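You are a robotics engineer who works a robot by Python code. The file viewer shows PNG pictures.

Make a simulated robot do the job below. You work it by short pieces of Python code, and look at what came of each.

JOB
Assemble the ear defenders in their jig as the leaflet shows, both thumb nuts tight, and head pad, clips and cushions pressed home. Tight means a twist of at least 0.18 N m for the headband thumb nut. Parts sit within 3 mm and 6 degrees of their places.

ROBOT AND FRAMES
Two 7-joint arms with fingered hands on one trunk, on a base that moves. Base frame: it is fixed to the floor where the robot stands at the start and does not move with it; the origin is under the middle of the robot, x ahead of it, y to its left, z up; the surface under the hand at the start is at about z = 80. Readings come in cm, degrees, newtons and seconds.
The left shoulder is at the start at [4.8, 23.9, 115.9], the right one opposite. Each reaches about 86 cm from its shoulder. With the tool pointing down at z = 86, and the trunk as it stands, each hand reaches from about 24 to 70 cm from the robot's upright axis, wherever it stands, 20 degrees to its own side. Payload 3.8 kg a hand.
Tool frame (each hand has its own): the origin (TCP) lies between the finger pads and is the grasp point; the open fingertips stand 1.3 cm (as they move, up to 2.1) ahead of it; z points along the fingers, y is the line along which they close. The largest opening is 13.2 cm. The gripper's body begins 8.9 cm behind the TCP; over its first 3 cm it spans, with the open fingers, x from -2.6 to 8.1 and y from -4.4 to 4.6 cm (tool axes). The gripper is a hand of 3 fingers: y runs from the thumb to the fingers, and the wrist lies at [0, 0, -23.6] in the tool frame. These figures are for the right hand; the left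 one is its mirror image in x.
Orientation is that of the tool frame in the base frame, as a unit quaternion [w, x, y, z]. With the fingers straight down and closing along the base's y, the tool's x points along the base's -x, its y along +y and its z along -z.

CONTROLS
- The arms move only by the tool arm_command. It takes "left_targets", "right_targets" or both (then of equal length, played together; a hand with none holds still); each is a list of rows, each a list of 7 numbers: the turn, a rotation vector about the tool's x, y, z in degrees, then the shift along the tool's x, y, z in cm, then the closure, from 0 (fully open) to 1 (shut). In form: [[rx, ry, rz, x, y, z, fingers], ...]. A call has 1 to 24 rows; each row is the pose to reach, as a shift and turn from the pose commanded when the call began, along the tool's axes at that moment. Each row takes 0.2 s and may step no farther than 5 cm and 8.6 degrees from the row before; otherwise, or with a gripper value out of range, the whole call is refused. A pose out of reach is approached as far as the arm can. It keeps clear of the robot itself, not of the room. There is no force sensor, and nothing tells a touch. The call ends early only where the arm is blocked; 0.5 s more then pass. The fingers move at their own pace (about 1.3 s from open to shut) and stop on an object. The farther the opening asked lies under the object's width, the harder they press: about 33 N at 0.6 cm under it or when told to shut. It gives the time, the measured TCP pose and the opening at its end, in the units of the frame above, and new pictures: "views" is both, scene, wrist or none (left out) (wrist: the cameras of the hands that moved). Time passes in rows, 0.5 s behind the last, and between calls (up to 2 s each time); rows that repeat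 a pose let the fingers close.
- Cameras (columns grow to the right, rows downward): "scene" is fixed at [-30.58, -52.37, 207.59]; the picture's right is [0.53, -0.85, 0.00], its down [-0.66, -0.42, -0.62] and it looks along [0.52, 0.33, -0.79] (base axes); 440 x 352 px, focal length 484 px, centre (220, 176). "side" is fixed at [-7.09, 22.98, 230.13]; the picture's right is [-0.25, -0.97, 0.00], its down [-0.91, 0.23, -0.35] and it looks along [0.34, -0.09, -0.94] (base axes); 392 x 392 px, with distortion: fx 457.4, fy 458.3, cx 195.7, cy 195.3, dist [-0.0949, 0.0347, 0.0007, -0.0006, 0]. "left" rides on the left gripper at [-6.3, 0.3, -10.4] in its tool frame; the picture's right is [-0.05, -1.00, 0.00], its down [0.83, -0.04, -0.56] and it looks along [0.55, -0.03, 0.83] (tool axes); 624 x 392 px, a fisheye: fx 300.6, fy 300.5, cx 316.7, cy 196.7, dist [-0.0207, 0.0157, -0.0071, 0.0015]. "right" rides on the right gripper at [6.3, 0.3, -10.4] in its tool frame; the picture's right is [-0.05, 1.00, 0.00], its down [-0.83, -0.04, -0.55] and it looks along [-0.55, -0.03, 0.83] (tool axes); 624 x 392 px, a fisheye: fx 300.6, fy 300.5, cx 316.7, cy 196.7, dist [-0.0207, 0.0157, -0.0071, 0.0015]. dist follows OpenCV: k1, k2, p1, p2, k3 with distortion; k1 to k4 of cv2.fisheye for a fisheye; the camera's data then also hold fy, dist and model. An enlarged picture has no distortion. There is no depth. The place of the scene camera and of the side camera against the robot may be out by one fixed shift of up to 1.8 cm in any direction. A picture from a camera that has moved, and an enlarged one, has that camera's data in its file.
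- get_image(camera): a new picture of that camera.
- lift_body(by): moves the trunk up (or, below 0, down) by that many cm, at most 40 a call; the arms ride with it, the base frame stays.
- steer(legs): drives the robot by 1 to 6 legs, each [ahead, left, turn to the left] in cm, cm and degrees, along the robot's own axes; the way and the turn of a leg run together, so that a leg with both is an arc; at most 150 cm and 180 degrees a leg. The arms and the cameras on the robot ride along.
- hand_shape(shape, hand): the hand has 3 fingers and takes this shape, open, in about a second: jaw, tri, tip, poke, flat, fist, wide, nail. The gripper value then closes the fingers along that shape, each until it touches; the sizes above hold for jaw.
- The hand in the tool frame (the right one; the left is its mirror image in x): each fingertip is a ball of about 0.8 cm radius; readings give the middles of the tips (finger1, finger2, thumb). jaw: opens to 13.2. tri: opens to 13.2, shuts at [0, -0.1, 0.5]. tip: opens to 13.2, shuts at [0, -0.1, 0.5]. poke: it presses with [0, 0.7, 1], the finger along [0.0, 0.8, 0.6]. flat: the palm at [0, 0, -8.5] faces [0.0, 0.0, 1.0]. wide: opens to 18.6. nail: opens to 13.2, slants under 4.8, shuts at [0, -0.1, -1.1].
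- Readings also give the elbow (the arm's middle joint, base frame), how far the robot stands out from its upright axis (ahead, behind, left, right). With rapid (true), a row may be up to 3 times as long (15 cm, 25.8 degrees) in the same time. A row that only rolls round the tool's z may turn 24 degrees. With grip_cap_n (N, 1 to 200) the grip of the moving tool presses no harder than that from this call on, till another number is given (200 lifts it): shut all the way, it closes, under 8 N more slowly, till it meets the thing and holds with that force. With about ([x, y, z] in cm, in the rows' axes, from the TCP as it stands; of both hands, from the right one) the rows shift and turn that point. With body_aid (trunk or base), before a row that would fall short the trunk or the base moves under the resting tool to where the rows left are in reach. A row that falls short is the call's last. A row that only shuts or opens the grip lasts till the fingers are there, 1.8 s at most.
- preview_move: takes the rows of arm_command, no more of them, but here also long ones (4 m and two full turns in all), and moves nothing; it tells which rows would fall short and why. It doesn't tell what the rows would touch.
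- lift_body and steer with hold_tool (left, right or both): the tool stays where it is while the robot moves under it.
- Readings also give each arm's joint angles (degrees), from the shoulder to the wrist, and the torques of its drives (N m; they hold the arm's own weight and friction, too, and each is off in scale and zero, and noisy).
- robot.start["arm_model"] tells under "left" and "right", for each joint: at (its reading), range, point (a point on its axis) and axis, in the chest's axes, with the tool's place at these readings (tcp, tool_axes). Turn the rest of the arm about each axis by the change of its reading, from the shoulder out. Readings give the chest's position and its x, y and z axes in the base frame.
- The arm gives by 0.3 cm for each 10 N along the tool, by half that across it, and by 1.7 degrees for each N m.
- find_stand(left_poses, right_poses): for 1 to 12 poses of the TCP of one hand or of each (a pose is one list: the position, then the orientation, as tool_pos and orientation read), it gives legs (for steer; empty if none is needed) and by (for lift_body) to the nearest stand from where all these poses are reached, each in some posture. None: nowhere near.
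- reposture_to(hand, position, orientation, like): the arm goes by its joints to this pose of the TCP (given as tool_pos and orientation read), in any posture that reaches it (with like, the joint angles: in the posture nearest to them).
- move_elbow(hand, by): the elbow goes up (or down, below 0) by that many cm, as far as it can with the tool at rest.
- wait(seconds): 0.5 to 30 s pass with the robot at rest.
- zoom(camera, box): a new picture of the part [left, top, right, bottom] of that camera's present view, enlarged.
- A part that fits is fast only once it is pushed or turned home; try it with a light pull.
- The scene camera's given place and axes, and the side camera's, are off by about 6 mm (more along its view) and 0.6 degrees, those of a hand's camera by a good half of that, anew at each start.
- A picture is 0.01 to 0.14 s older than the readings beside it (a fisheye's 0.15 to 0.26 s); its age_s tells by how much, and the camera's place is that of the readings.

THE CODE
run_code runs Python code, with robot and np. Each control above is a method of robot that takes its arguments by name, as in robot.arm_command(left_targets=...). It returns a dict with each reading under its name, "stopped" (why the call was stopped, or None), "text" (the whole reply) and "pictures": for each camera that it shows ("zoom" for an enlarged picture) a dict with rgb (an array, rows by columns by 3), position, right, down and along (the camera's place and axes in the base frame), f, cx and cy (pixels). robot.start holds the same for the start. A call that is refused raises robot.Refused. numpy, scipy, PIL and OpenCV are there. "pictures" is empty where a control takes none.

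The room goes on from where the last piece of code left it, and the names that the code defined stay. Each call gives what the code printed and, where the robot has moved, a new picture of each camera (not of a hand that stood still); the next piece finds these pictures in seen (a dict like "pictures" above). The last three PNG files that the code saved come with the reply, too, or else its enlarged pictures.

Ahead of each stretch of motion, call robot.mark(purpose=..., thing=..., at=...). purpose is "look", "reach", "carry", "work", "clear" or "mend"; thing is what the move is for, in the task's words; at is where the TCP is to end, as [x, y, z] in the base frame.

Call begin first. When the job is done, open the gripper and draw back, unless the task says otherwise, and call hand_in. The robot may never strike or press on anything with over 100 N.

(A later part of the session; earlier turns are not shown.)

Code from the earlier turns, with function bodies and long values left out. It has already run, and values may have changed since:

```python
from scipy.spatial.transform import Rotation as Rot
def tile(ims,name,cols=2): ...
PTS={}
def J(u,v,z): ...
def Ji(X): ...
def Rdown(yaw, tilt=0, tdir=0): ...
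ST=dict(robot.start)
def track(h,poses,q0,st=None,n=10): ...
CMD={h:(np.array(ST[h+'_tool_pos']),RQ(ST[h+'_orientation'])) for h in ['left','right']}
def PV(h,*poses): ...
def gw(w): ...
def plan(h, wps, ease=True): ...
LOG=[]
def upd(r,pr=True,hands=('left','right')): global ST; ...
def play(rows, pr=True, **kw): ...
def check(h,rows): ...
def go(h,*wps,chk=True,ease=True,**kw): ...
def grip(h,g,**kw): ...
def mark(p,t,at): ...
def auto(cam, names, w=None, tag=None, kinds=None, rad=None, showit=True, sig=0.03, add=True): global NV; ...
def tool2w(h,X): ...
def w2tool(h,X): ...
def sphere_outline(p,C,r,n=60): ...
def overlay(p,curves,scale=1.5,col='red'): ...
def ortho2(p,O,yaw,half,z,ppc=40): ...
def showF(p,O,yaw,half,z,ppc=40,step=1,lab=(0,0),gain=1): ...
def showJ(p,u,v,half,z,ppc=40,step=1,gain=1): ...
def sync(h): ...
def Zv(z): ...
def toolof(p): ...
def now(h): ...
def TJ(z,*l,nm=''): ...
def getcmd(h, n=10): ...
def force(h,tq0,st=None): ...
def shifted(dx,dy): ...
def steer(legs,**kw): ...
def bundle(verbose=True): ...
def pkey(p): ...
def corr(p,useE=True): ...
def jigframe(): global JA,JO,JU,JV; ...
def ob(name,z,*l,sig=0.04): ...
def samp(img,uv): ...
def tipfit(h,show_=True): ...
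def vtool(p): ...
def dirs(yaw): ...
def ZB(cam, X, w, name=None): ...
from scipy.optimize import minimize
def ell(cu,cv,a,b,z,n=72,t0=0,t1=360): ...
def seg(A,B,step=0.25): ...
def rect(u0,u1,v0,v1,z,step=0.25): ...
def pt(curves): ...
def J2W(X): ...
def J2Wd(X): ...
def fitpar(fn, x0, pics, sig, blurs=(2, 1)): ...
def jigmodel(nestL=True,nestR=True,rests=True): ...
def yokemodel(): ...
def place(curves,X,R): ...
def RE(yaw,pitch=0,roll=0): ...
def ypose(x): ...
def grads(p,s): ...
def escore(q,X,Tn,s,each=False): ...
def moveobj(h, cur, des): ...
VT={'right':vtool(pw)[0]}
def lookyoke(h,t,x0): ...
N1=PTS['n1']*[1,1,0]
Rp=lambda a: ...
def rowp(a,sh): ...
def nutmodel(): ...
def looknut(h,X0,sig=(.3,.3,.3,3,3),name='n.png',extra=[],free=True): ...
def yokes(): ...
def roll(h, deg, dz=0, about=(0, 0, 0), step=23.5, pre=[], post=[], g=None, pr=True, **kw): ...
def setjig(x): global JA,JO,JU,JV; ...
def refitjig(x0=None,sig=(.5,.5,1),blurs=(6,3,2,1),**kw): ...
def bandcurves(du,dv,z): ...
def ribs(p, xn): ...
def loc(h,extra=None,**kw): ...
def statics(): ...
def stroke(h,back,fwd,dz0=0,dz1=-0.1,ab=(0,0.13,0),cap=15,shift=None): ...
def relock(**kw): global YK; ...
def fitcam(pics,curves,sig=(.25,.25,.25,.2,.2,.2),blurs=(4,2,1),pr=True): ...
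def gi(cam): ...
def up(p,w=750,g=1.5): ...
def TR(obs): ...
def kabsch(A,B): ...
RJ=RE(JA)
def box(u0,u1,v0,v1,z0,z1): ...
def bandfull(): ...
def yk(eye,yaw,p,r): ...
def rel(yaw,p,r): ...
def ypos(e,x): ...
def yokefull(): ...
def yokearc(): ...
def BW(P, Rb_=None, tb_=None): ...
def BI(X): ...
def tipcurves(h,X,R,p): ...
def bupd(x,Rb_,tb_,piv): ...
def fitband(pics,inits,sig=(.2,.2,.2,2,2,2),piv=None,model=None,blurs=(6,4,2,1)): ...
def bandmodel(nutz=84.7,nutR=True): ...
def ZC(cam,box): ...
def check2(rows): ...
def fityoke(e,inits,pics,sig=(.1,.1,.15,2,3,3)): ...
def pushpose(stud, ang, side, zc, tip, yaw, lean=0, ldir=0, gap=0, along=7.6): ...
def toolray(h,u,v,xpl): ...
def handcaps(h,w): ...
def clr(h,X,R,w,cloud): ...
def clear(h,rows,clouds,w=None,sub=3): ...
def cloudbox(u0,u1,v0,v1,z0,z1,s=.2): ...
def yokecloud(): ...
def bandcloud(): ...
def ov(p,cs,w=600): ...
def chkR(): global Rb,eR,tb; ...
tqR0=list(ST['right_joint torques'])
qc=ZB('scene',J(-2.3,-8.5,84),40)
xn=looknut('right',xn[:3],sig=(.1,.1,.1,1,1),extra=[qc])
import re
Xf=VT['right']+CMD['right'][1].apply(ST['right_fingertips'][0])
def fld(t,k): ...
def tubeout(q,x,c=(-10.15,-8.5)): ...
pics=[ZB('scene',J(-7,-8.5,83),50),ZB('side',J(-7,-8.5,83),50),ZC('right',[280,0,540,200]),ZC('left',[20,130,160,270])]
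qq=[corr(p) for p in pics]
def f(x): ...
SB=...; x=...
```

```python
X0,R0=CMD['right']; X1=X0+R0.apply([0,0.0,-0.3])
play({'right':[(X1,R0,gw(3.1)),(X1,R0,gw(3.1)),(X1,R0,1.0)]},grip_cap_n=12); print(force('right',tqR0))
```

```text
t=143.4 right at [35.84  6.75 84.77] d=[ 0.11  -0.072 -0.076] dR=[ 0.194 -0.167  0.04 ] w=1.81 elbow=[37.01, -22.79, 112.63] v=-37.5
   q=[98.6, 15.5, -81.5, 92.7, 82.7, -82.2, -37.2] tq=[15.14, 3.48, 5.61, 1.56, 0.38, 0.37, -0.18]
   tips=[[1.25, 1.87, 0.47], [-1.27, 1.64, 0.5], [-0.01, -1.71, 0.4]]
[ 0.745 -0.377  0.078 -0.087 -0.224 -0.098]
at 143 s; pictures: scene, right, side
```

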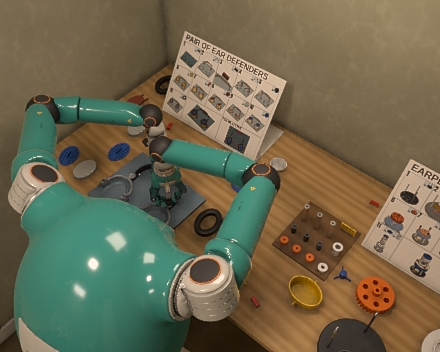

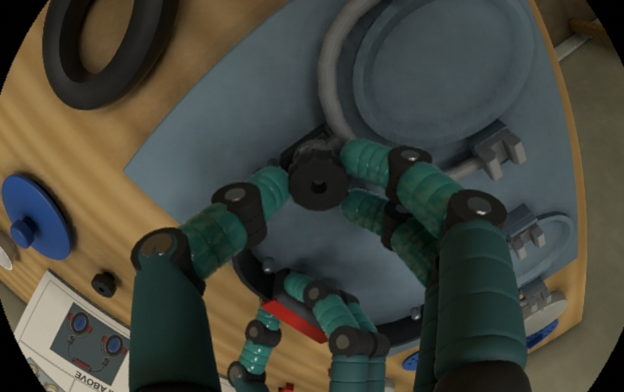

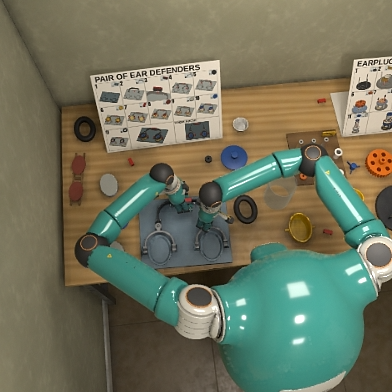

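```python
psr=loc('right'); qc=ZB('scene',J(-2.3,-8.5,84),40)
xn=looknut('right',xn[:3],sig=(.1,.1,.1,1,1),extra=[qc]); print(VT['right'],Ji(VT['right']))
```

```text
cam fit [ 0.244 -0.097  0.074 -0.109  0.099  0.129] score 1534 tool [35.633  6.789 84.864] vs cmd [-0.097 -0.033  0.019] [ 0.24  -0.148 -0.005]
nut top [35.475  6.827 84.837  0.127 -0.186] J [-2.278 -8.522 84.837] in tool [0.084 0.139 0.027]
[35.633  6.789 84.864] [-2.116 -8.533 84.864]
at 143 s; pictures: n.png
```

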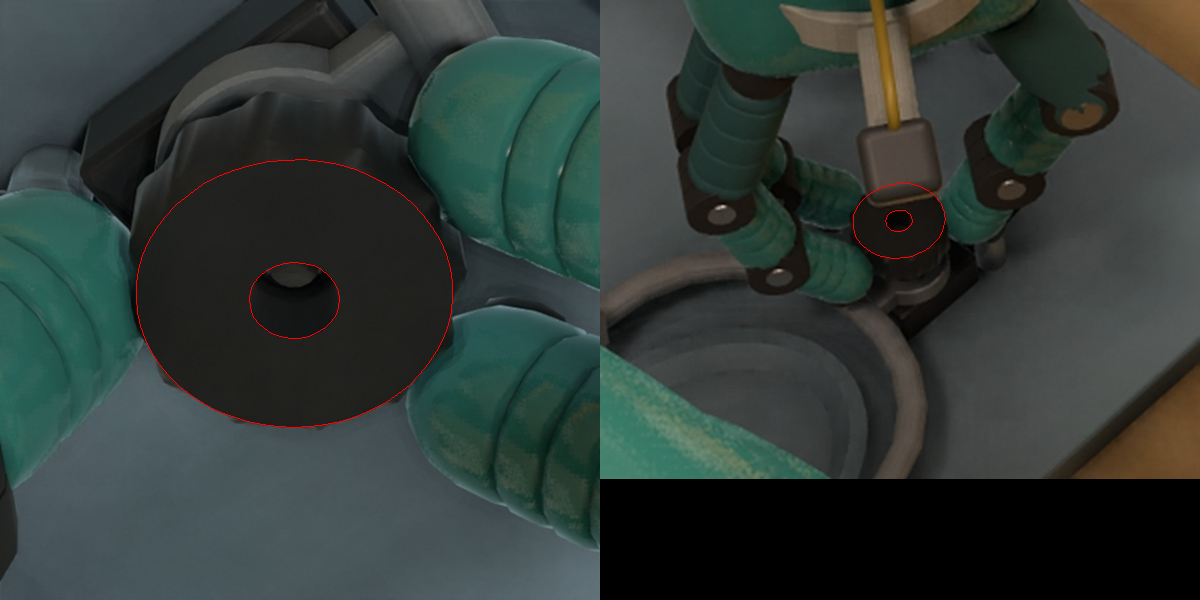

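```python
r=robot.get_image(camera='right'); print([k for k in r if k!='pictures'][:30])
AB=(0.02,0.13,0)
tqa=list(ST['right_joint torques'])
roll('right',80,-0.03,AB,step=20); print(force('right',tqR0))
```

```text
['stopped', 'text', 'taken']
t=144.7 right at [35.41  6.65 84.73] d=[-0.156 -0.131 -0.086] dR=[-0.007  0.362 -0.043] w=1.81 elbow=[36.63, -22.94, 110.71] v=-37.7
   q=[95.0, 15.0, -77.7, 93.0, 79.7, -86.3, 42.4] tq=[16.46, 2.7, 5.84, 1.71, -0.29, 0.69, -0.07]
   tips=[[1.25, 1.8, 0.52], [-1.14, 1.56, 0.31], [-0.01, -1.71, 0.4]]
[-0.144 -2.995 -0.294  0.098  0.152 -0.008]
at 145 s; pictures: scene, right, side
```

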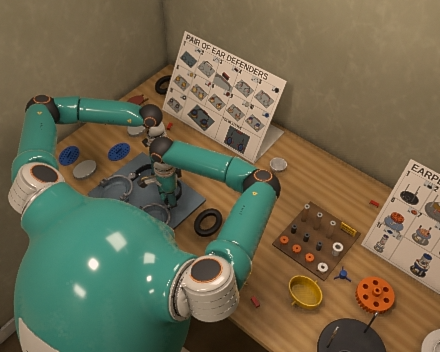

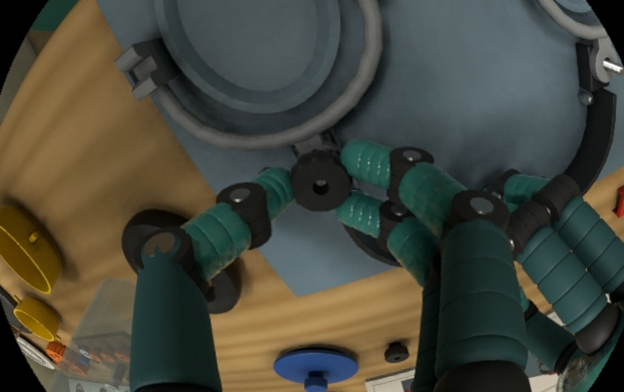

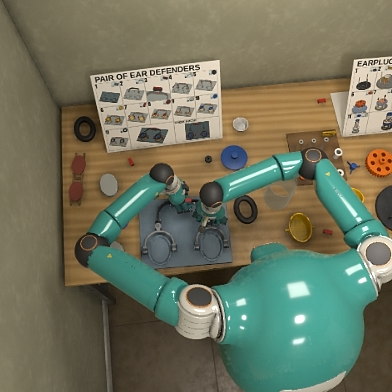

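```python
def nutchk(h='right',name='n.png'):
    global xn
    ps=loc(h); qc=ZB('scene',xn[:3]-[0,0,.7],40)
    xn=looknut(h,xn[:3],sig=(.1,.1,.1,1,1),extra=[qc],name=name); print('tcp',Ji(VT[h]))
nutchk()
```

```text
cam fit [-0.37  -0.111  0.11   0.157  0.179 -0.248] score 739 tool [35.331  6.316 84.611] vs cmd [-0.235 -0.465 -0.204] [0.17  0.519 0.242]
nut top [35.359  6.567 84.695  0.752  0.628] J [-2.35  -8.797 84.695] in tool [ 0.12   0.223 -0.083]
tcp [-2.335 -9.049 84.611]
at 145 s; pictures: n.png
```

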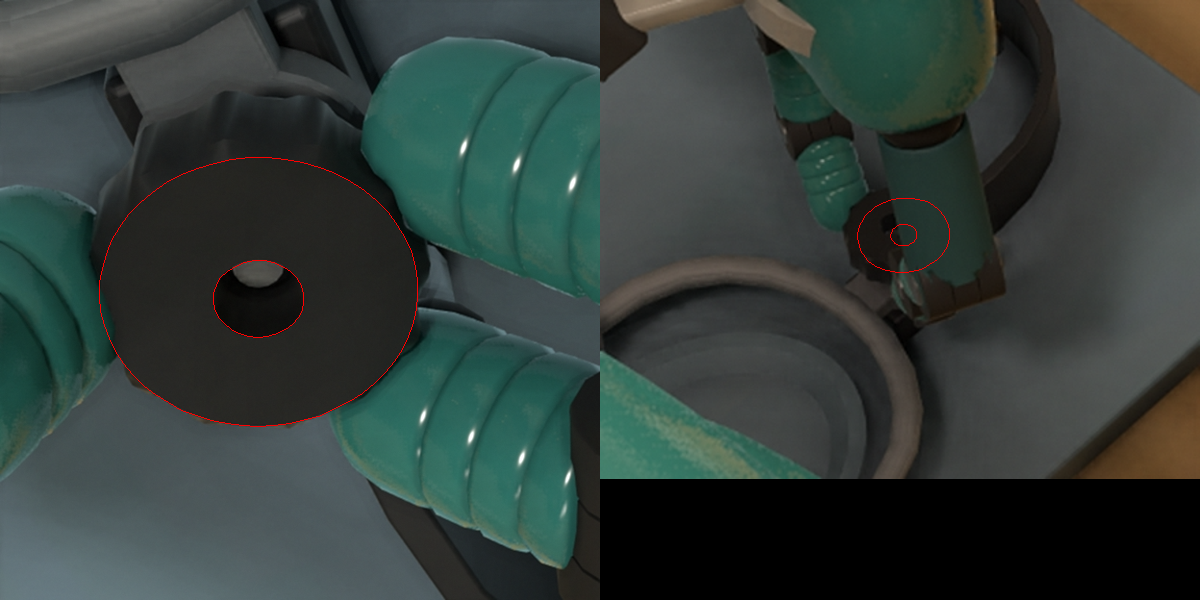

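```python
def tipsok(h):
    t=np.array(ST[h+'_fingertips']); return (t[:2,1]>1.15).all() and (t[:2,1]<2.05).all() and -2.3<t[2,1]<-1.4 and abs(t[0,1]-t[1,1])<0.55
def st7(h,tag): print(tag,'t',ST['t'],'z',ST[h+'_tool_pos'],'w',ST[h+'_gripper_width'],ST[h+'_fingertips'],'q7',ST[h+'_joint angles'][6],'tq7',ST[h+'_joint torques'][6])
def back(h,deg,cap,dz=0):
    roll(h,-deg,dz,AB,step=21,pre=[gw(3.2)],g=gw(3.2),post=[1.0],pr=False,grip_cap_n=cap); st7(h,'grip'); return tipsok(h)
def fwd(h,deg,base,lim=0.13,dz=0):
    roll(h,deg,dz,AB,step=20,pr=False); st7(h,' turn'); return tipsok(h) and abs(ST[h+'_joint torques'][6]-base)<lim
for k in range(2):
    if not back('right',80,12): break
    if not fwd('right',40,-0.06): break
    if not fwd('right',40,-0.06): break
```

```text
grip t 148.0 z [35.86, 6.84, 84.85] w 1.8 [[1.15, 1.9, 0.49], [-1.19, 1.49, 0.6], [-0.02, -1.78, 0.43]] q7 -37.4 tq7 -0.06
 turn t 148.9 z [35.66, 6.74, 84.88] w 1.67 [[1.22, 1.65, 0.51], [-1.19, 1.49, 0.6], [-0.03, -1.76, 0.35]] q7 2.7 tq7 -0.02
 turn t 149.7 z [35.49, 6.71, 84.82] w 1.71 [[1.22, 1.65, 0.51], [-1.19, 1.49, 0.6], [-0.03, -1.76, 0.35]] q7 42.7 tq7 0.11
at 150 s; pictures: scene, side
```

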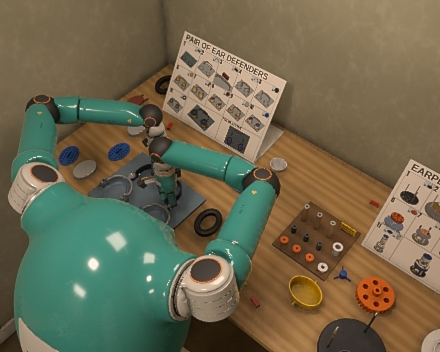

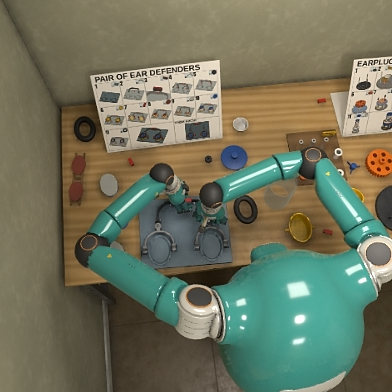

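```python
def tq7(h,n=3):
    v=[]
    for k in range(n):
        r=robot.wait(seconds=0.5); upd(r,False); v.append(ST[h+'_joint torques'])
    v=np.array(v); print('tq7',v[:,6],'mean',v.mean(0)); return v[:,6].mean()
tq7('right',2)
def locJ(h,**kw):
    ex=[J2W(c) for c in bandmodel(nutR=False)]+place(yokefull(),J(-10.15,8.53,82.44),RJ)+place(yokefull(),J(-10.15,-8.5,82.46),RJ)
    return loc(h,ex,**kw)
p=ZB('right',xn[:3],110); qs=ZB('side',J(-7,-8.5,82),60)
tile([up(p,600),ov(qs,jigmodel()+place(yokefull(),J(-10.15,-8.53,82.44),RJ))],'m.png',2)
```

```text
tq7 [0.06 0.11] mean [16.25   3.14   6.02   1.12  -0.27   0.78   0.085]
at 151 s; pictures: scene, side, m.png
```

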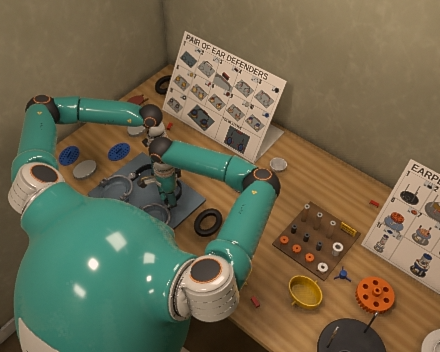

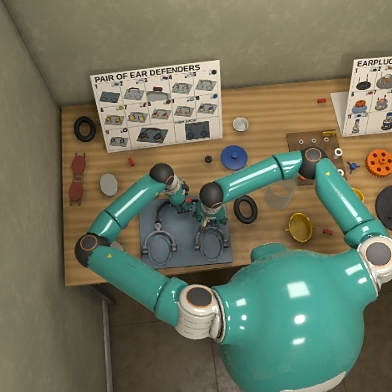

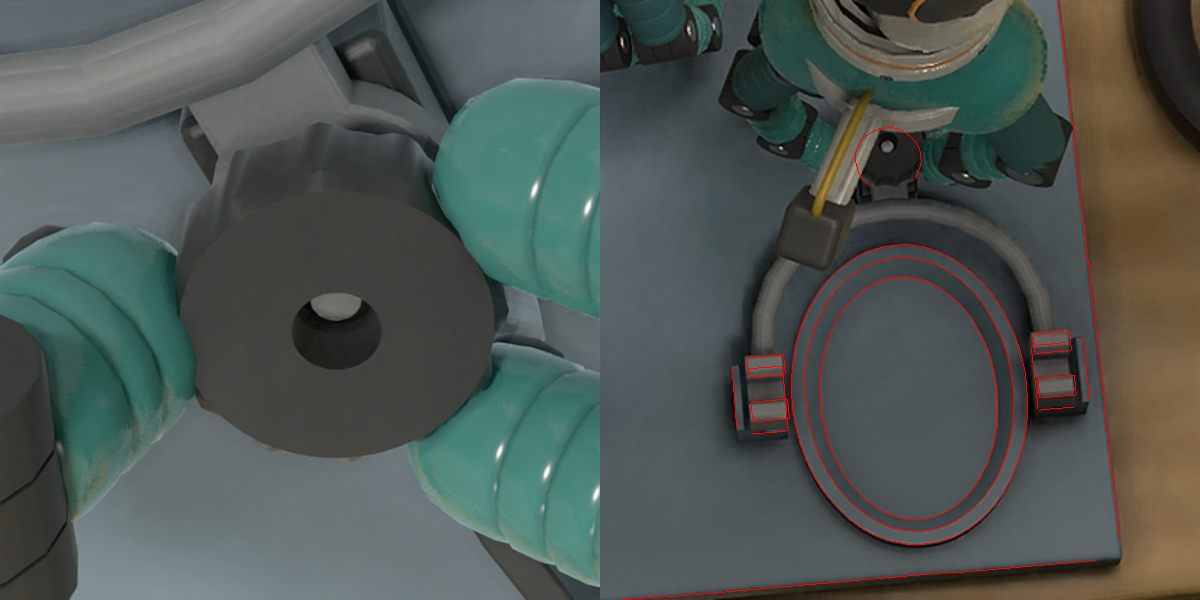

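```python
ok=back('right',55,26,dz=-0.05); print(ok)
if ok:
    b0=ST['right_joint torques'][6]
    roll('right',12,0,AB,step=6,pr=False); st7('right','turn'); tq7('right',1)
p_=ZB('right',xn[:3],110); up(p_,600).save('m.png')
```

```text
grip t 153.8 z [35.65, 6.77, 84.74] w 1.86 [[1.18, 2.02, 0.4], [-1.21, 1.62, 0.51], [-0.05, -1.88, 0.4]] q7 -12.0 tq7 0.0
True
turn t 154.7 z [35.76, 6.67, 84.62] w 1.74 [[1.16, 1.82, 0.48], [-1.19, 1.35, 0.49], [-0.06, -1.67, 0.47]] q7 -0.4 tq7 0.09
tq7 [0.13] mean [15.66  2.97  5.49  1.62  0.36  0.75  0.13]
at 155 s; pictures: scene, right, side, m.png
```

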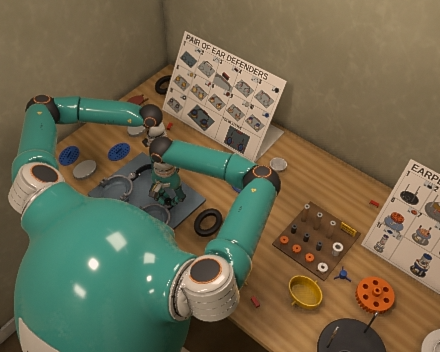

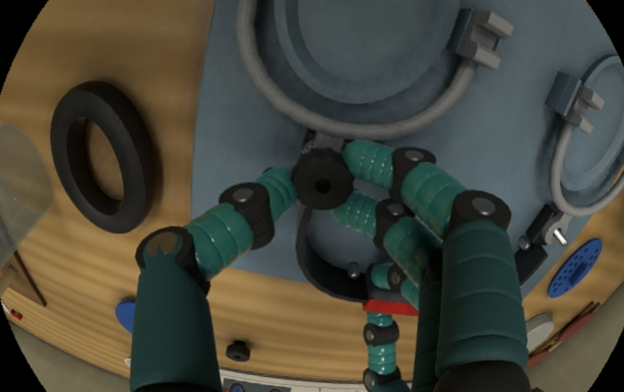

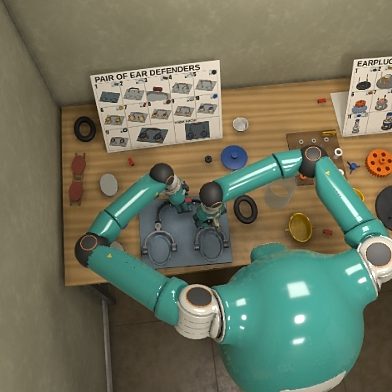

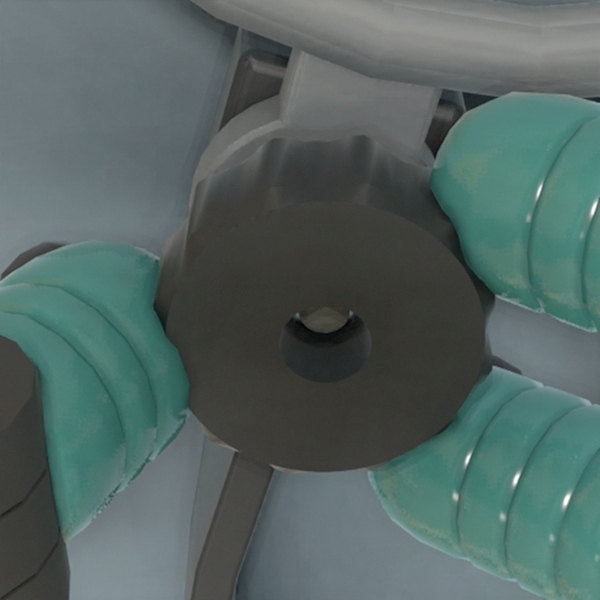

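```python
roll('right',15,0,AB,step=7.5,pr=False); st7('right','turn'); tq7('right',1)
p2_=ZB('right',xn[:3],110); tile([up(p_,600),up(p2_,600)],'m.png',2)
```

```text
turn t 156.0 z [35.71, 6.73, 84.74] w 1.72 [[1.16, 1.82, 0.48], [-1.19, 1.35, 0.49], [-0.06, -1.67, 0.47]] q7 14.3 tq7 0.19
tq7 [0.1] mean [16.2   2.09  5.87  1.86  0.17  1.12  0.1 ]
at 157 s; pictures: scene, right, side, m.png
```

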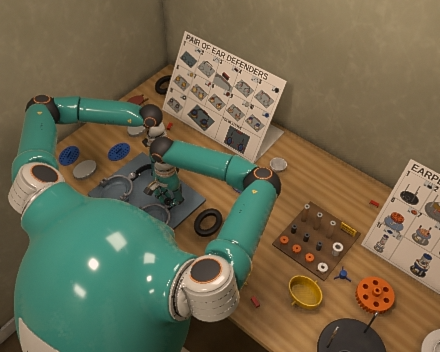

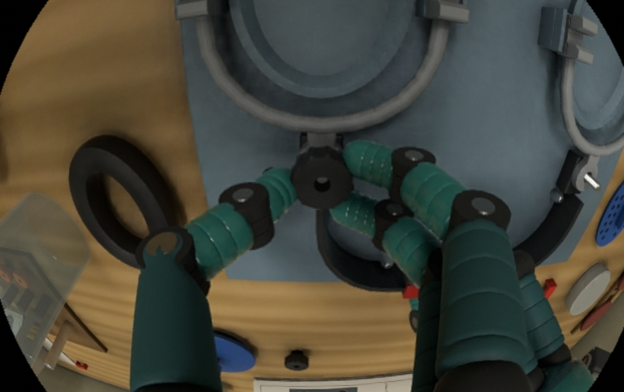

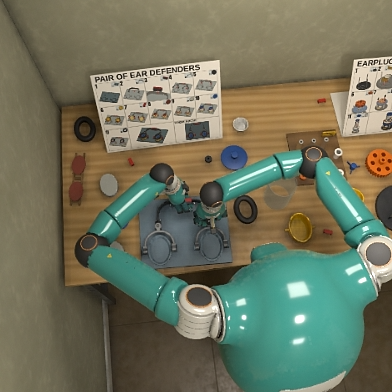

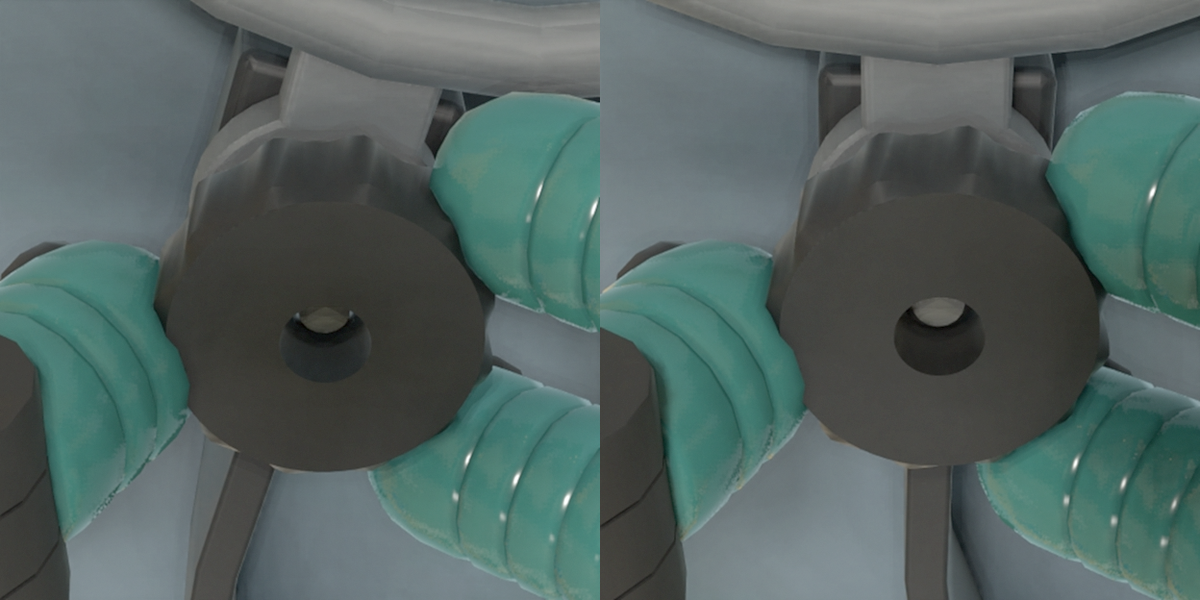

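```python
roll('right',24,0,AB,step=8,pr=False); st7('right','turn'); tq7('right',2)
p3_=ZB('right',xn[:3],110); tile([up(p2_,600),up(p3_,600)],'m.png',2)
```

```text
turn t 157.5 z [35.63, 6.59, 84.68] w 1.71 [[1.16, 1.82, 0.48], [-1.19, 1.35, 0.49], [-0.06, -1.67, 0.47]] q7 37.9 tq7 0.51
tq7 [0.34 0.42] mean [15.86   2.83   5.845  1.445  0.075  1.155  0.38 ]
at 159 s; pictures: scene, right, side, m.png
```

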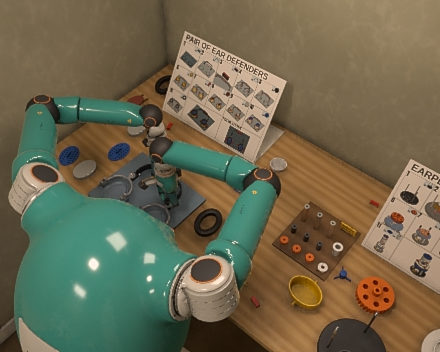

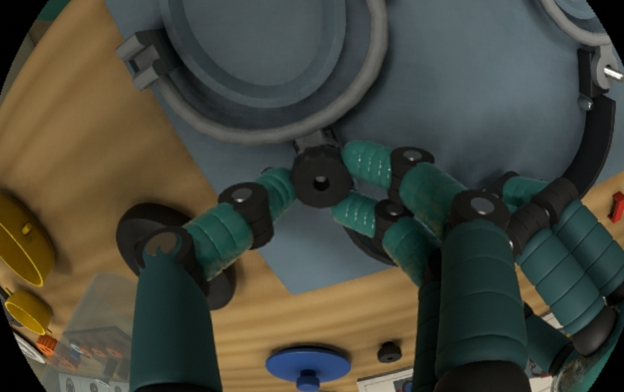

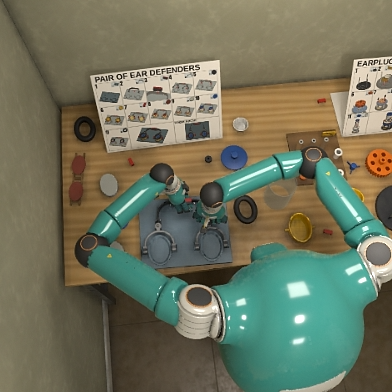

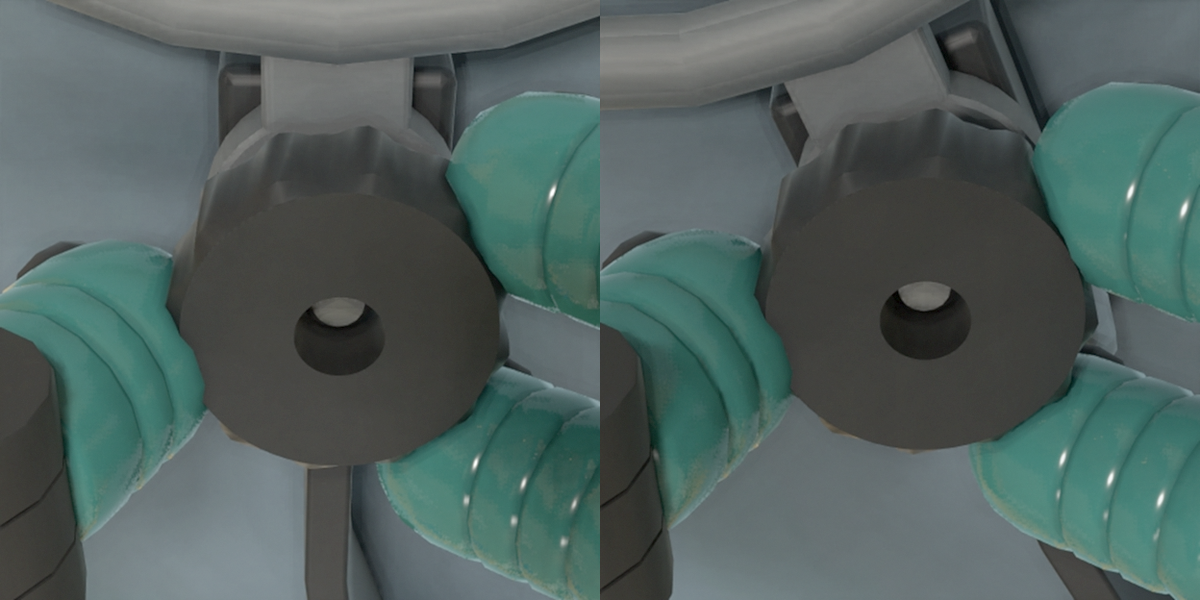

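```python
print(PTS['n1'],N1)
X0,R0=CMD['left']
n1=np.array([58.49,0.85,81.78])
for yw in (150,170,190):
    Rn=Rdown(yw); Xn=n1+[0,0,2.6]-Rn.apply([0.05,0.12,0])
    rl=plan('left',[(X0-R0.apply([0,0,3.5]),R0,gw(4.3),2.5,1.5),(Xn+[-2,1.5,3],Rdown(yw-15),gw(4.3),4,2),(Xn,Rn,gw(4.3),2.5)])
    check('left',rl)
    Xs=J(-2.29,8.56,87.5)
    print(PV('left',(Xn,Rn),(Xs,Rdown(yw+20))))
```

```text
[58.488  0.848 81.782] [58.488  0.848  0.   ]
11 rows; every row is in reach
left [38.327 23.669 87.5  ] -> every row is in reach
{'stopped': None, 'text': 'every row is in reach\nleft fingertips at the last pose, as now bent (base frame): [[36.9, 22.3, 87.0], [39.2, 21.9, 87.0], [38.6, 25.3, 87.2]]', 'every row is in reach': '', 'left fingertips at the last pose, as now bent (base frame)': [[36.9, 22.3, 87.0], [39.2, 21.9, 87.0], [38.6, 25.3, 87.2]], 'pictures': {}}
14 rows; every row is in reach
left [38.327 23.669 87.5  ] -> every row is in reach
{'stopped': None, 'text': 'every row is in reach\nleft fingertips at the last pose, as now bent (base frame): [[37.4, 21.9, 87.0], [39.8, 22.3, 87.0], [38.0, 25.3, 87.2]]', 'every row is in reach': '', 'left fingertips at the last pose, as now bent (base frame)': [[37.4, 21.9, 87.0], [39.8, 22.3, 87.0], [38.0, 25.3, 87.2]], 'pictures': {}}
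16 rows; every row is in reach
left [38.327 23.669 87.5  ] -> every row is in reach
{'stopped': None, 'text': 'every row is in reach\nleft fingertips at the last pose, as now bent (base frame): [[38.1, 21.7, 87.0], [40.2, 22.9, 87.0], [37.5, 25.1, 87.2]]', 'every row is in reach': '', 'left fingertips at the last pose, as now bent (base frame)': [[38.1, 21.7, 87.0], [40.2, 22.9, 87.0], [37.5, 25.1, 87.2]], 'pictures': {}}
at 159 s; pictures: scene, side
```

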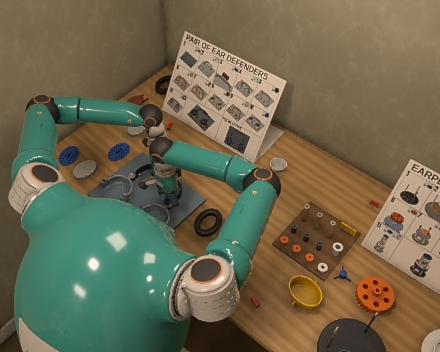

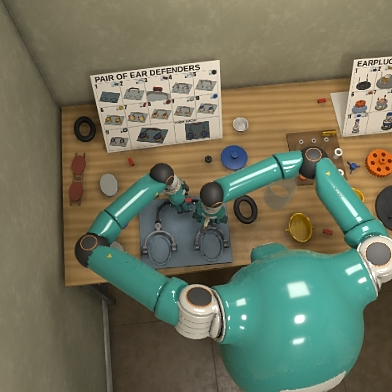

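```python
Rn=Rdown(155); Xn=n1+[0,0,2.4]-Rn.apply([0.05,0.12,0])
X0,R0=CMD['left']
rl=[(X0+[0,0,0.1],R0,gw(4.3))]*2+plan('left',[(X0-R0.apply([0,0,3.5]),R0,gw(4.3),2.5,1.5),(Xn+[-2.5,2,2.5],Rdown(140),gw(4.3),4,2),(Xn,Rn,gw(4.3),2.5)])
XR0,RR0=CMD['right']; Rz=Rot.from_euler('z',-5,degrees=True); a_=np.array(AB)
XR1=XR0+RR0.apply(a_-Rz.apply(a_)); rr=[(XR1,RR0*Rz,1.0),(XR1+[0,0,-0.12],RR0*Rz,1.0)]
assert check2({'left':rl,'right':rr})
o=clear('left',rl[2:],dict(band=J2W(bandcloud())),w=4.3)
mark('reach','left thumb nut',n1)
play({'left':rl,'right':rr})
```

```text
14 rows; ['every row is in reach']
{'band': (np.float64(0.75), 'cap', 5, 'row', 1.3)}
t=161.9 left at [58.37  0.84 84.3 ] d=[-0.125 -0.14   0.12 ] dR=[0.161 0.199 0.178] w=4.22 elbow=[36.88, 21.47, 111.59] v=6.1
   q=[92.5, 27.4, -72.6, 58.5, -97.0, 84.3, 114.7] tq=[17.84, 4.61, 5.75, 0.23, 0.11, 0.09, -0.13]
   tips=[[-1.17, 2.91, 0.54], [1.22, 2.85, 0.47], [0.02, -3.07, 0.39]]
t=161.9 right at [35.66  6.61 84.66] d=[ 0.075 -0.163  0.014] dR=[-0.051 -0.223 -0.115] w=1.71 elbow=[36.84, -23.22, 111.55] v=-37.9
   q=[96.3, 15.3, -79.0, 93.4, 80.2, -85.3, 34.0] tq=[16.33, 1.89, 6.37, 2.34, 0.18, 1.33, 0.12]
   tips=[[1.16, 1.82, 0.48], [-1.17, 1.22, 0.46], [-0.06, -1.67, 0.47]]
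at 162 s; pictures: scene, right, left, side
```

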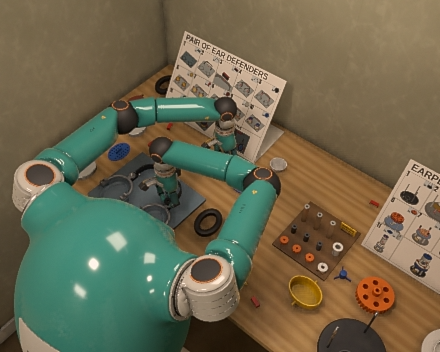

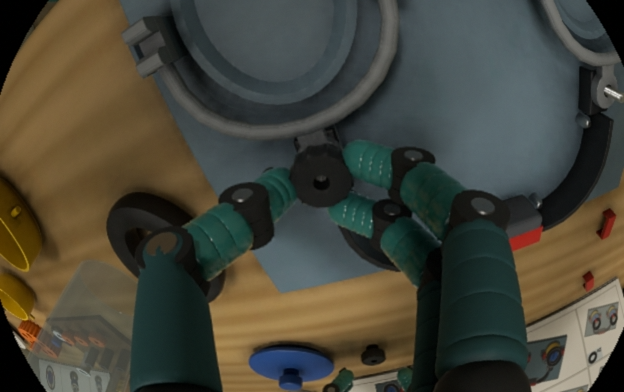

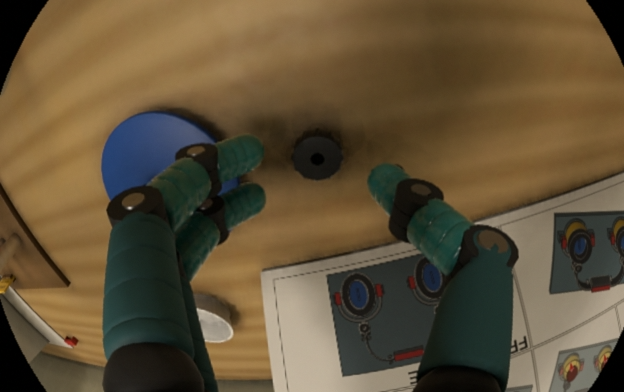

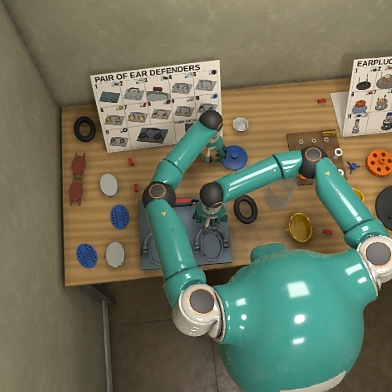

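```python
qs=ZB('side',n1,24); qc=ZB('scene',n1,24)
psl=loc('left')
xn1=looknut('left',n1,sig=(.3,.3,.2,1,1),extra=[]); print(VT['left']-CMD['left'][0])
```

```text
cam fit [ 0.157 -0.111 -0.    -0.013 -0.178  0.137] score 62 tool [58.249  0.797 84.352] vs cmd [-0.247 -0.183  0.172] [0.099 0.132 0.01 ]
nut top [58.372  0.876 81.733  0.072  0.039] J [ 21.292 -10.549  81.733] in tool [ 0.086 -0.123  2.619]
[-0.247 -0.183  0.172]
at 162 s; pictures: n.png
```

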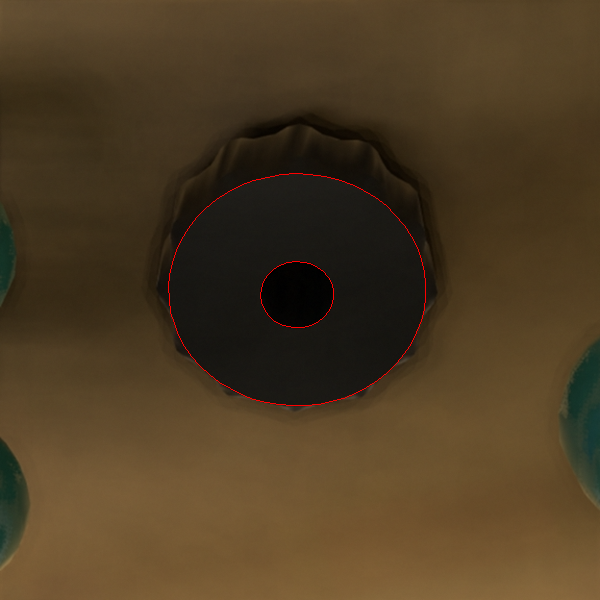

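```python
X0,R0=CMD['left']; X1=X0+R0.apply([0.08,-0.22,2.57])
rl=plan('left',[(X0+R0.apply([0.08,-0.22,1.3]),R0,None,1.3,0.5),(X1,R0,None,0.9)])+[(X1,R0,1.0)]
assert check('left',rl); play({'left':rl},grip_cap_n=12)
```

```text
5 rows; every row is in reach
t=164.5 left at [58.59  1.17 81.87] d=[-0.071  0.025  0.26 ] dR=[0.137 0.087 0.178] w=1.67 elbow=[36.85, 21.13, 110.14] v=5.8
   q=[90.6, 26.1, -73.4, 55.9, -98.0, 81.9, 113.0] tq=[16.92, 4.4, 5.22, 0.49, 0.06, -0.02, -0.15]
   tips=[[-1.09, 1.78, 0.53], [1.23, 1.78, 0.59], [0.06, -1.6, 0.38]]
at 165 s; pictures: scene, left, side
```

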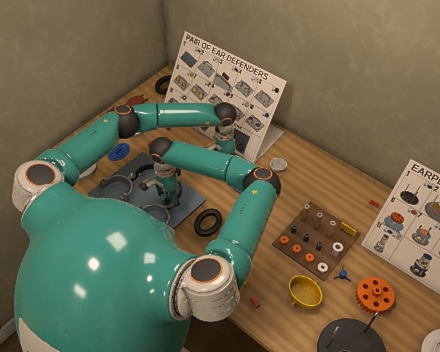

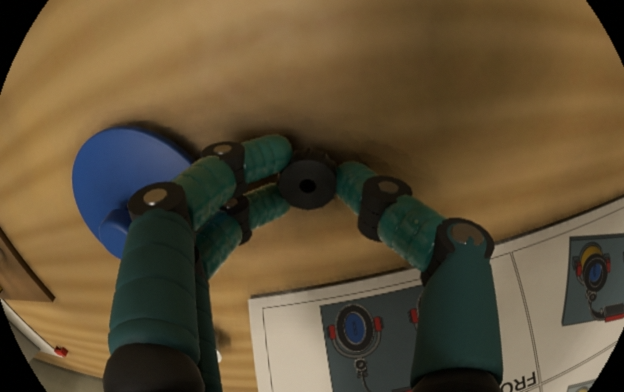

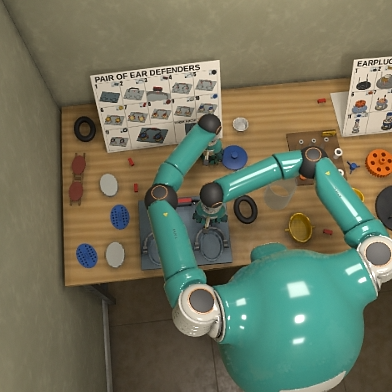

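```python
xn1=looknut('left',xn1[:3],sig=(.2,.2,.2,2,2),extra=[])
p=ZB('left',xn1[:3],110); Xv,Rv=vtool(p); NT=Rv.inv().apply(xn1[:3]-Xv); print(NT)
psr=locJ('right')
qa=ZB('right',J(-2.3,8.53,84),60); qb=ZB('scene',J(-2.3,8.53,84),24); qd=ZB('side',J(-2.3,8.53,84),24)
tile([ov(q,[J2W(ell(-2.29,8.56,.2,.2,84.33,20))]+place(yokefull(),J(-10.15,8.53,82.44),RJ)+jigmodel(),500) for q in (qa,qb,qd)],'m.png',3)
```

```text
nut top [58.43   0.765 81.88  -0.36   0.703] J [ 21.368 -10.65   81.88 ] in tool [ 0.003  0.282 -0.024]
[ 0.003  0.282 -0.024]
cam fit [-0.035 -0.256 -0.017  0.119 -0.105 -0.03 ] score 2110 tool [35.523  6.538 84.66 ] vs cmd [-0.062 -0.235  0.015] [-0.102 -0.147 -0.067]
at 165 s; pictures: n.png, m.png
```

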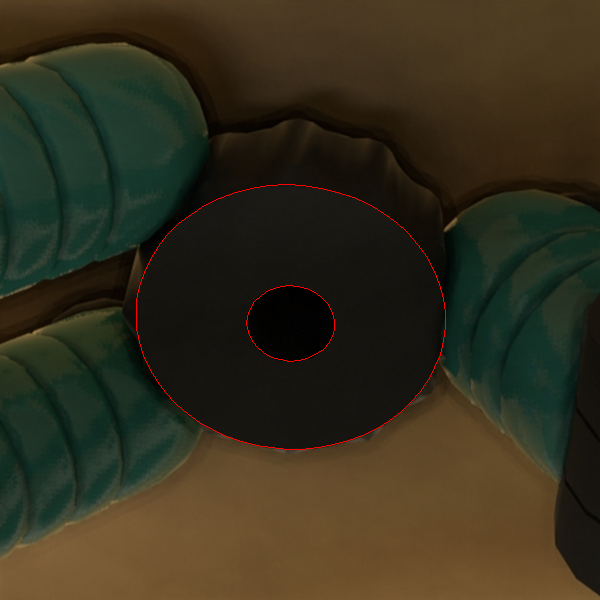

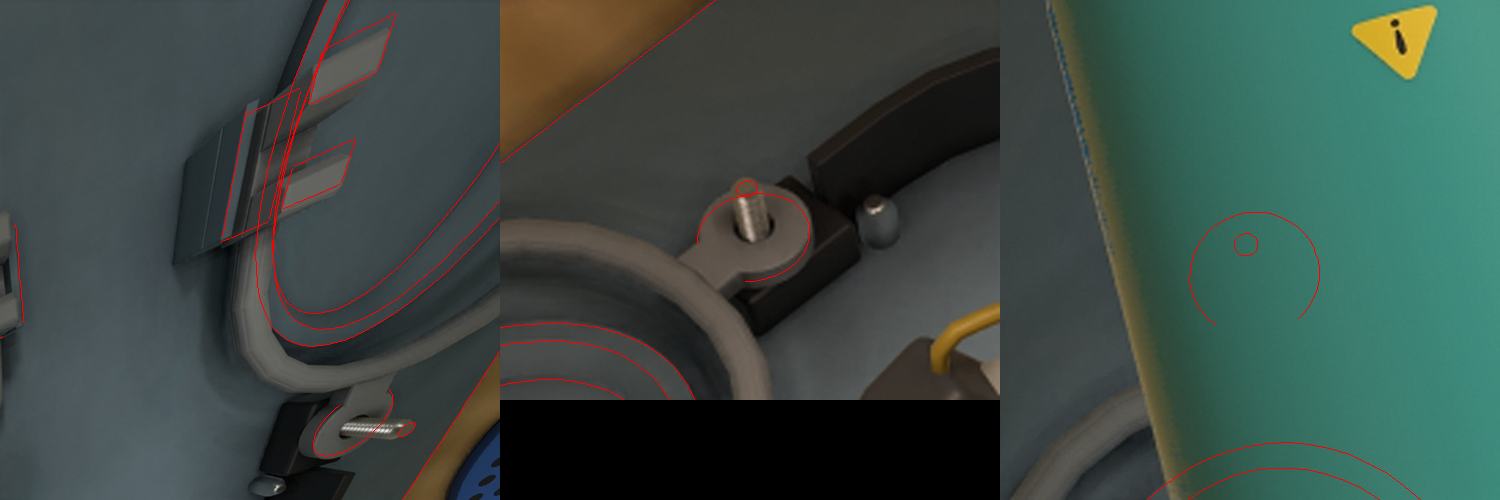

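```python
X0,R0=CMD['left']; SLw=J(-2.29,8.56,84.33)
Rs=Rdown(198); Xs=SLw+[0,0,1.68+0.75]-Rs.apply(NT)
rl=plan('left',[(X0+[0,0.3,4],R0,1.0,2,2),(np.array([49,18,88.5]),Rdown(180),1.0,4,5),(Xs+[0.5,0,1.3],Rs,1.0,3.5,1),(Xs,Rs,1.0,1.0)])
assert check('left',rl)
print(track('left',[(X,R) for X,R,g in rl[::3]+rl[-1:]],ST['left_joint angles'])[-1] if True else '')
```

```text
13 rows; every row is in reach
[58.661  1.229 82.723] q [ 91.  27. -73.  57. -98.  82. 113.] err 0.00 elbow [ 36.9  21.3 110.7] v 6.0
[55.562  6.755 86.537] q [ 90.  41. -71.  77. -96.  86. 127.] err 0.00 elbow [ 35.7  29.  112.6] v 13.4
[49.802 16.169 88.122] q [ 84.  60. -68.  98. -94.  86. 143.] err 0.00 elbow [ 30.6  39.  114.2] v 22.3
[41.87  22.124 88.178] q [ 77.  77. -66. 118. -93.  82. 161.] err 0.00 elbow [ 23.8  45.5 116.3] v 27.7
[38.237 23.936 86.736] q [ 73.  83. -67. 125. -95.  78. 167.] err 0.00 elbow [ 20.9  47.4 117. ] v 29.0
[38.237 23.936 86.736] q [ 73.  83. -67. 125. -95.  78. 167.] err 0.00 elbow [ 20.9  47.4 117. ] v 29.0
167.2760388982361
at 165 s; pictures: scene, side
```

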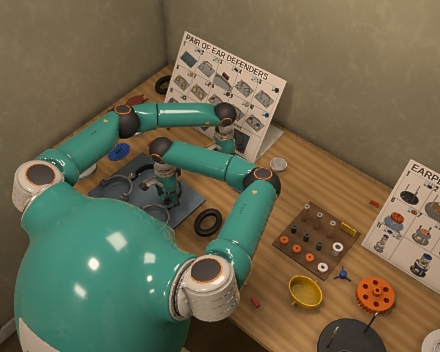

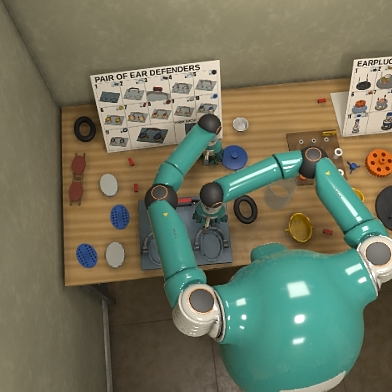

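```python
Rs=Rdown(194); Xs=SLw+[0,0,1.68+0.75]-Rs.apply(NT)
rl=plan('left',[(X0+[0,0.3,4],R0,1.0,2,2),(np.array([49,18,88.5]),Rdown(178),1.0,4,5),(Xs+[0.5,0,1.3],Rs,1.0,3.5,1),(Xs,Rs,1.0,1.0)])
assert check('left',rl)
mark('carry','left thumb nut',SLw+[0,0,0.9])
play({'left':rl})
```

```text
13 rows; every row is in reach
t=167.5 left at [38.14 23.96 86.74] d=[-0.116  0.019  0.004] dR=[ 0.014 -0.114 -0.105] w=1.68 elbow=[20.66, 47.61, 117.09] v=29.2
   q=[72.7, 83.3, -67.1, 124.9, -95.2, 77.5, 163.1] tq=[9.06, 7.46, 6.01, -0.03, 0.12, -0.03, -0.22]
   tips=[[-1.09, 1.78, 0.53], [1.23, 1.78, 0.59], [0.03, -1.5, 0.41]]
at 168 s; pictures: scene, left, side
```

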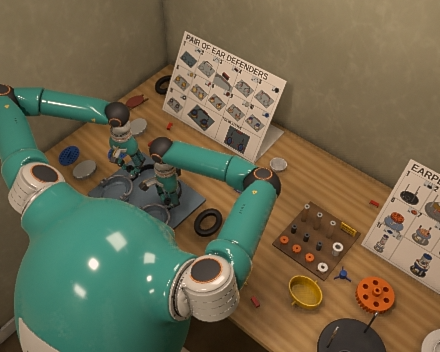

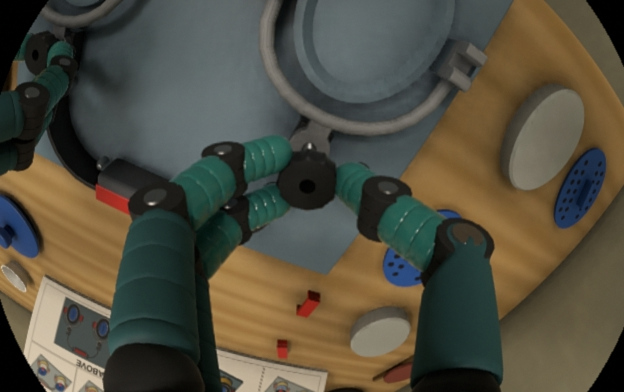

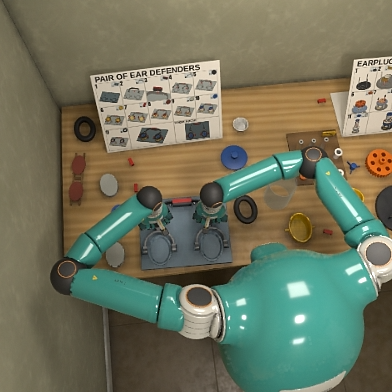

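```python
psl=locJ('left'); psr=locJ('right')
Xg_=VT['left']+CMD['left'][1].apply(NT)
qb=ZB('scene',SLw+[0,0,1],30); qa=ZB('right',SLw+[0,0,1],70); ql=ZB('left',SLw+[0,0,0.5],110)
xn=looknut('left',Xg_,sig=(.15,.15,.15,2,2),extra=[qb])
stud=[J2W(ell(-2.29,8.56,.2,.2,84.33,20))]
cs=stud+place(nutmodel(),xn[:3],RE(0,xn[3],xn[4]))+place(yokefull(),J(-10.1,8.53,82.55),RJ)
tile([ov(q,cs,600) for q in (qa,qb,ql)],'m.png',3)
```

```text
cam fit [ 0.032  0.094  0.089  0.121 -0.062  0.012] score 2750 tool [38.093 23.957 86.916] vs cmd [-0.162  0.016  0.18 ] [ 0.054  0.035 -0.278]
cam fit [-0.027 -0.257 -0.028  0.114 -0.128 -0.041] score 2076 tool [35.525  6.536 84.668] vs cmd [-0.06  -0.237  0.023] [-0.066 -0.161 -0.048]
nut top [38.111 23.663 87.073  1.435  0.973] J [-2.502  8.518 87.073] in tool [-0.053  0.29  -0.158]
at 168 s; pictures: n.png, m.png
```

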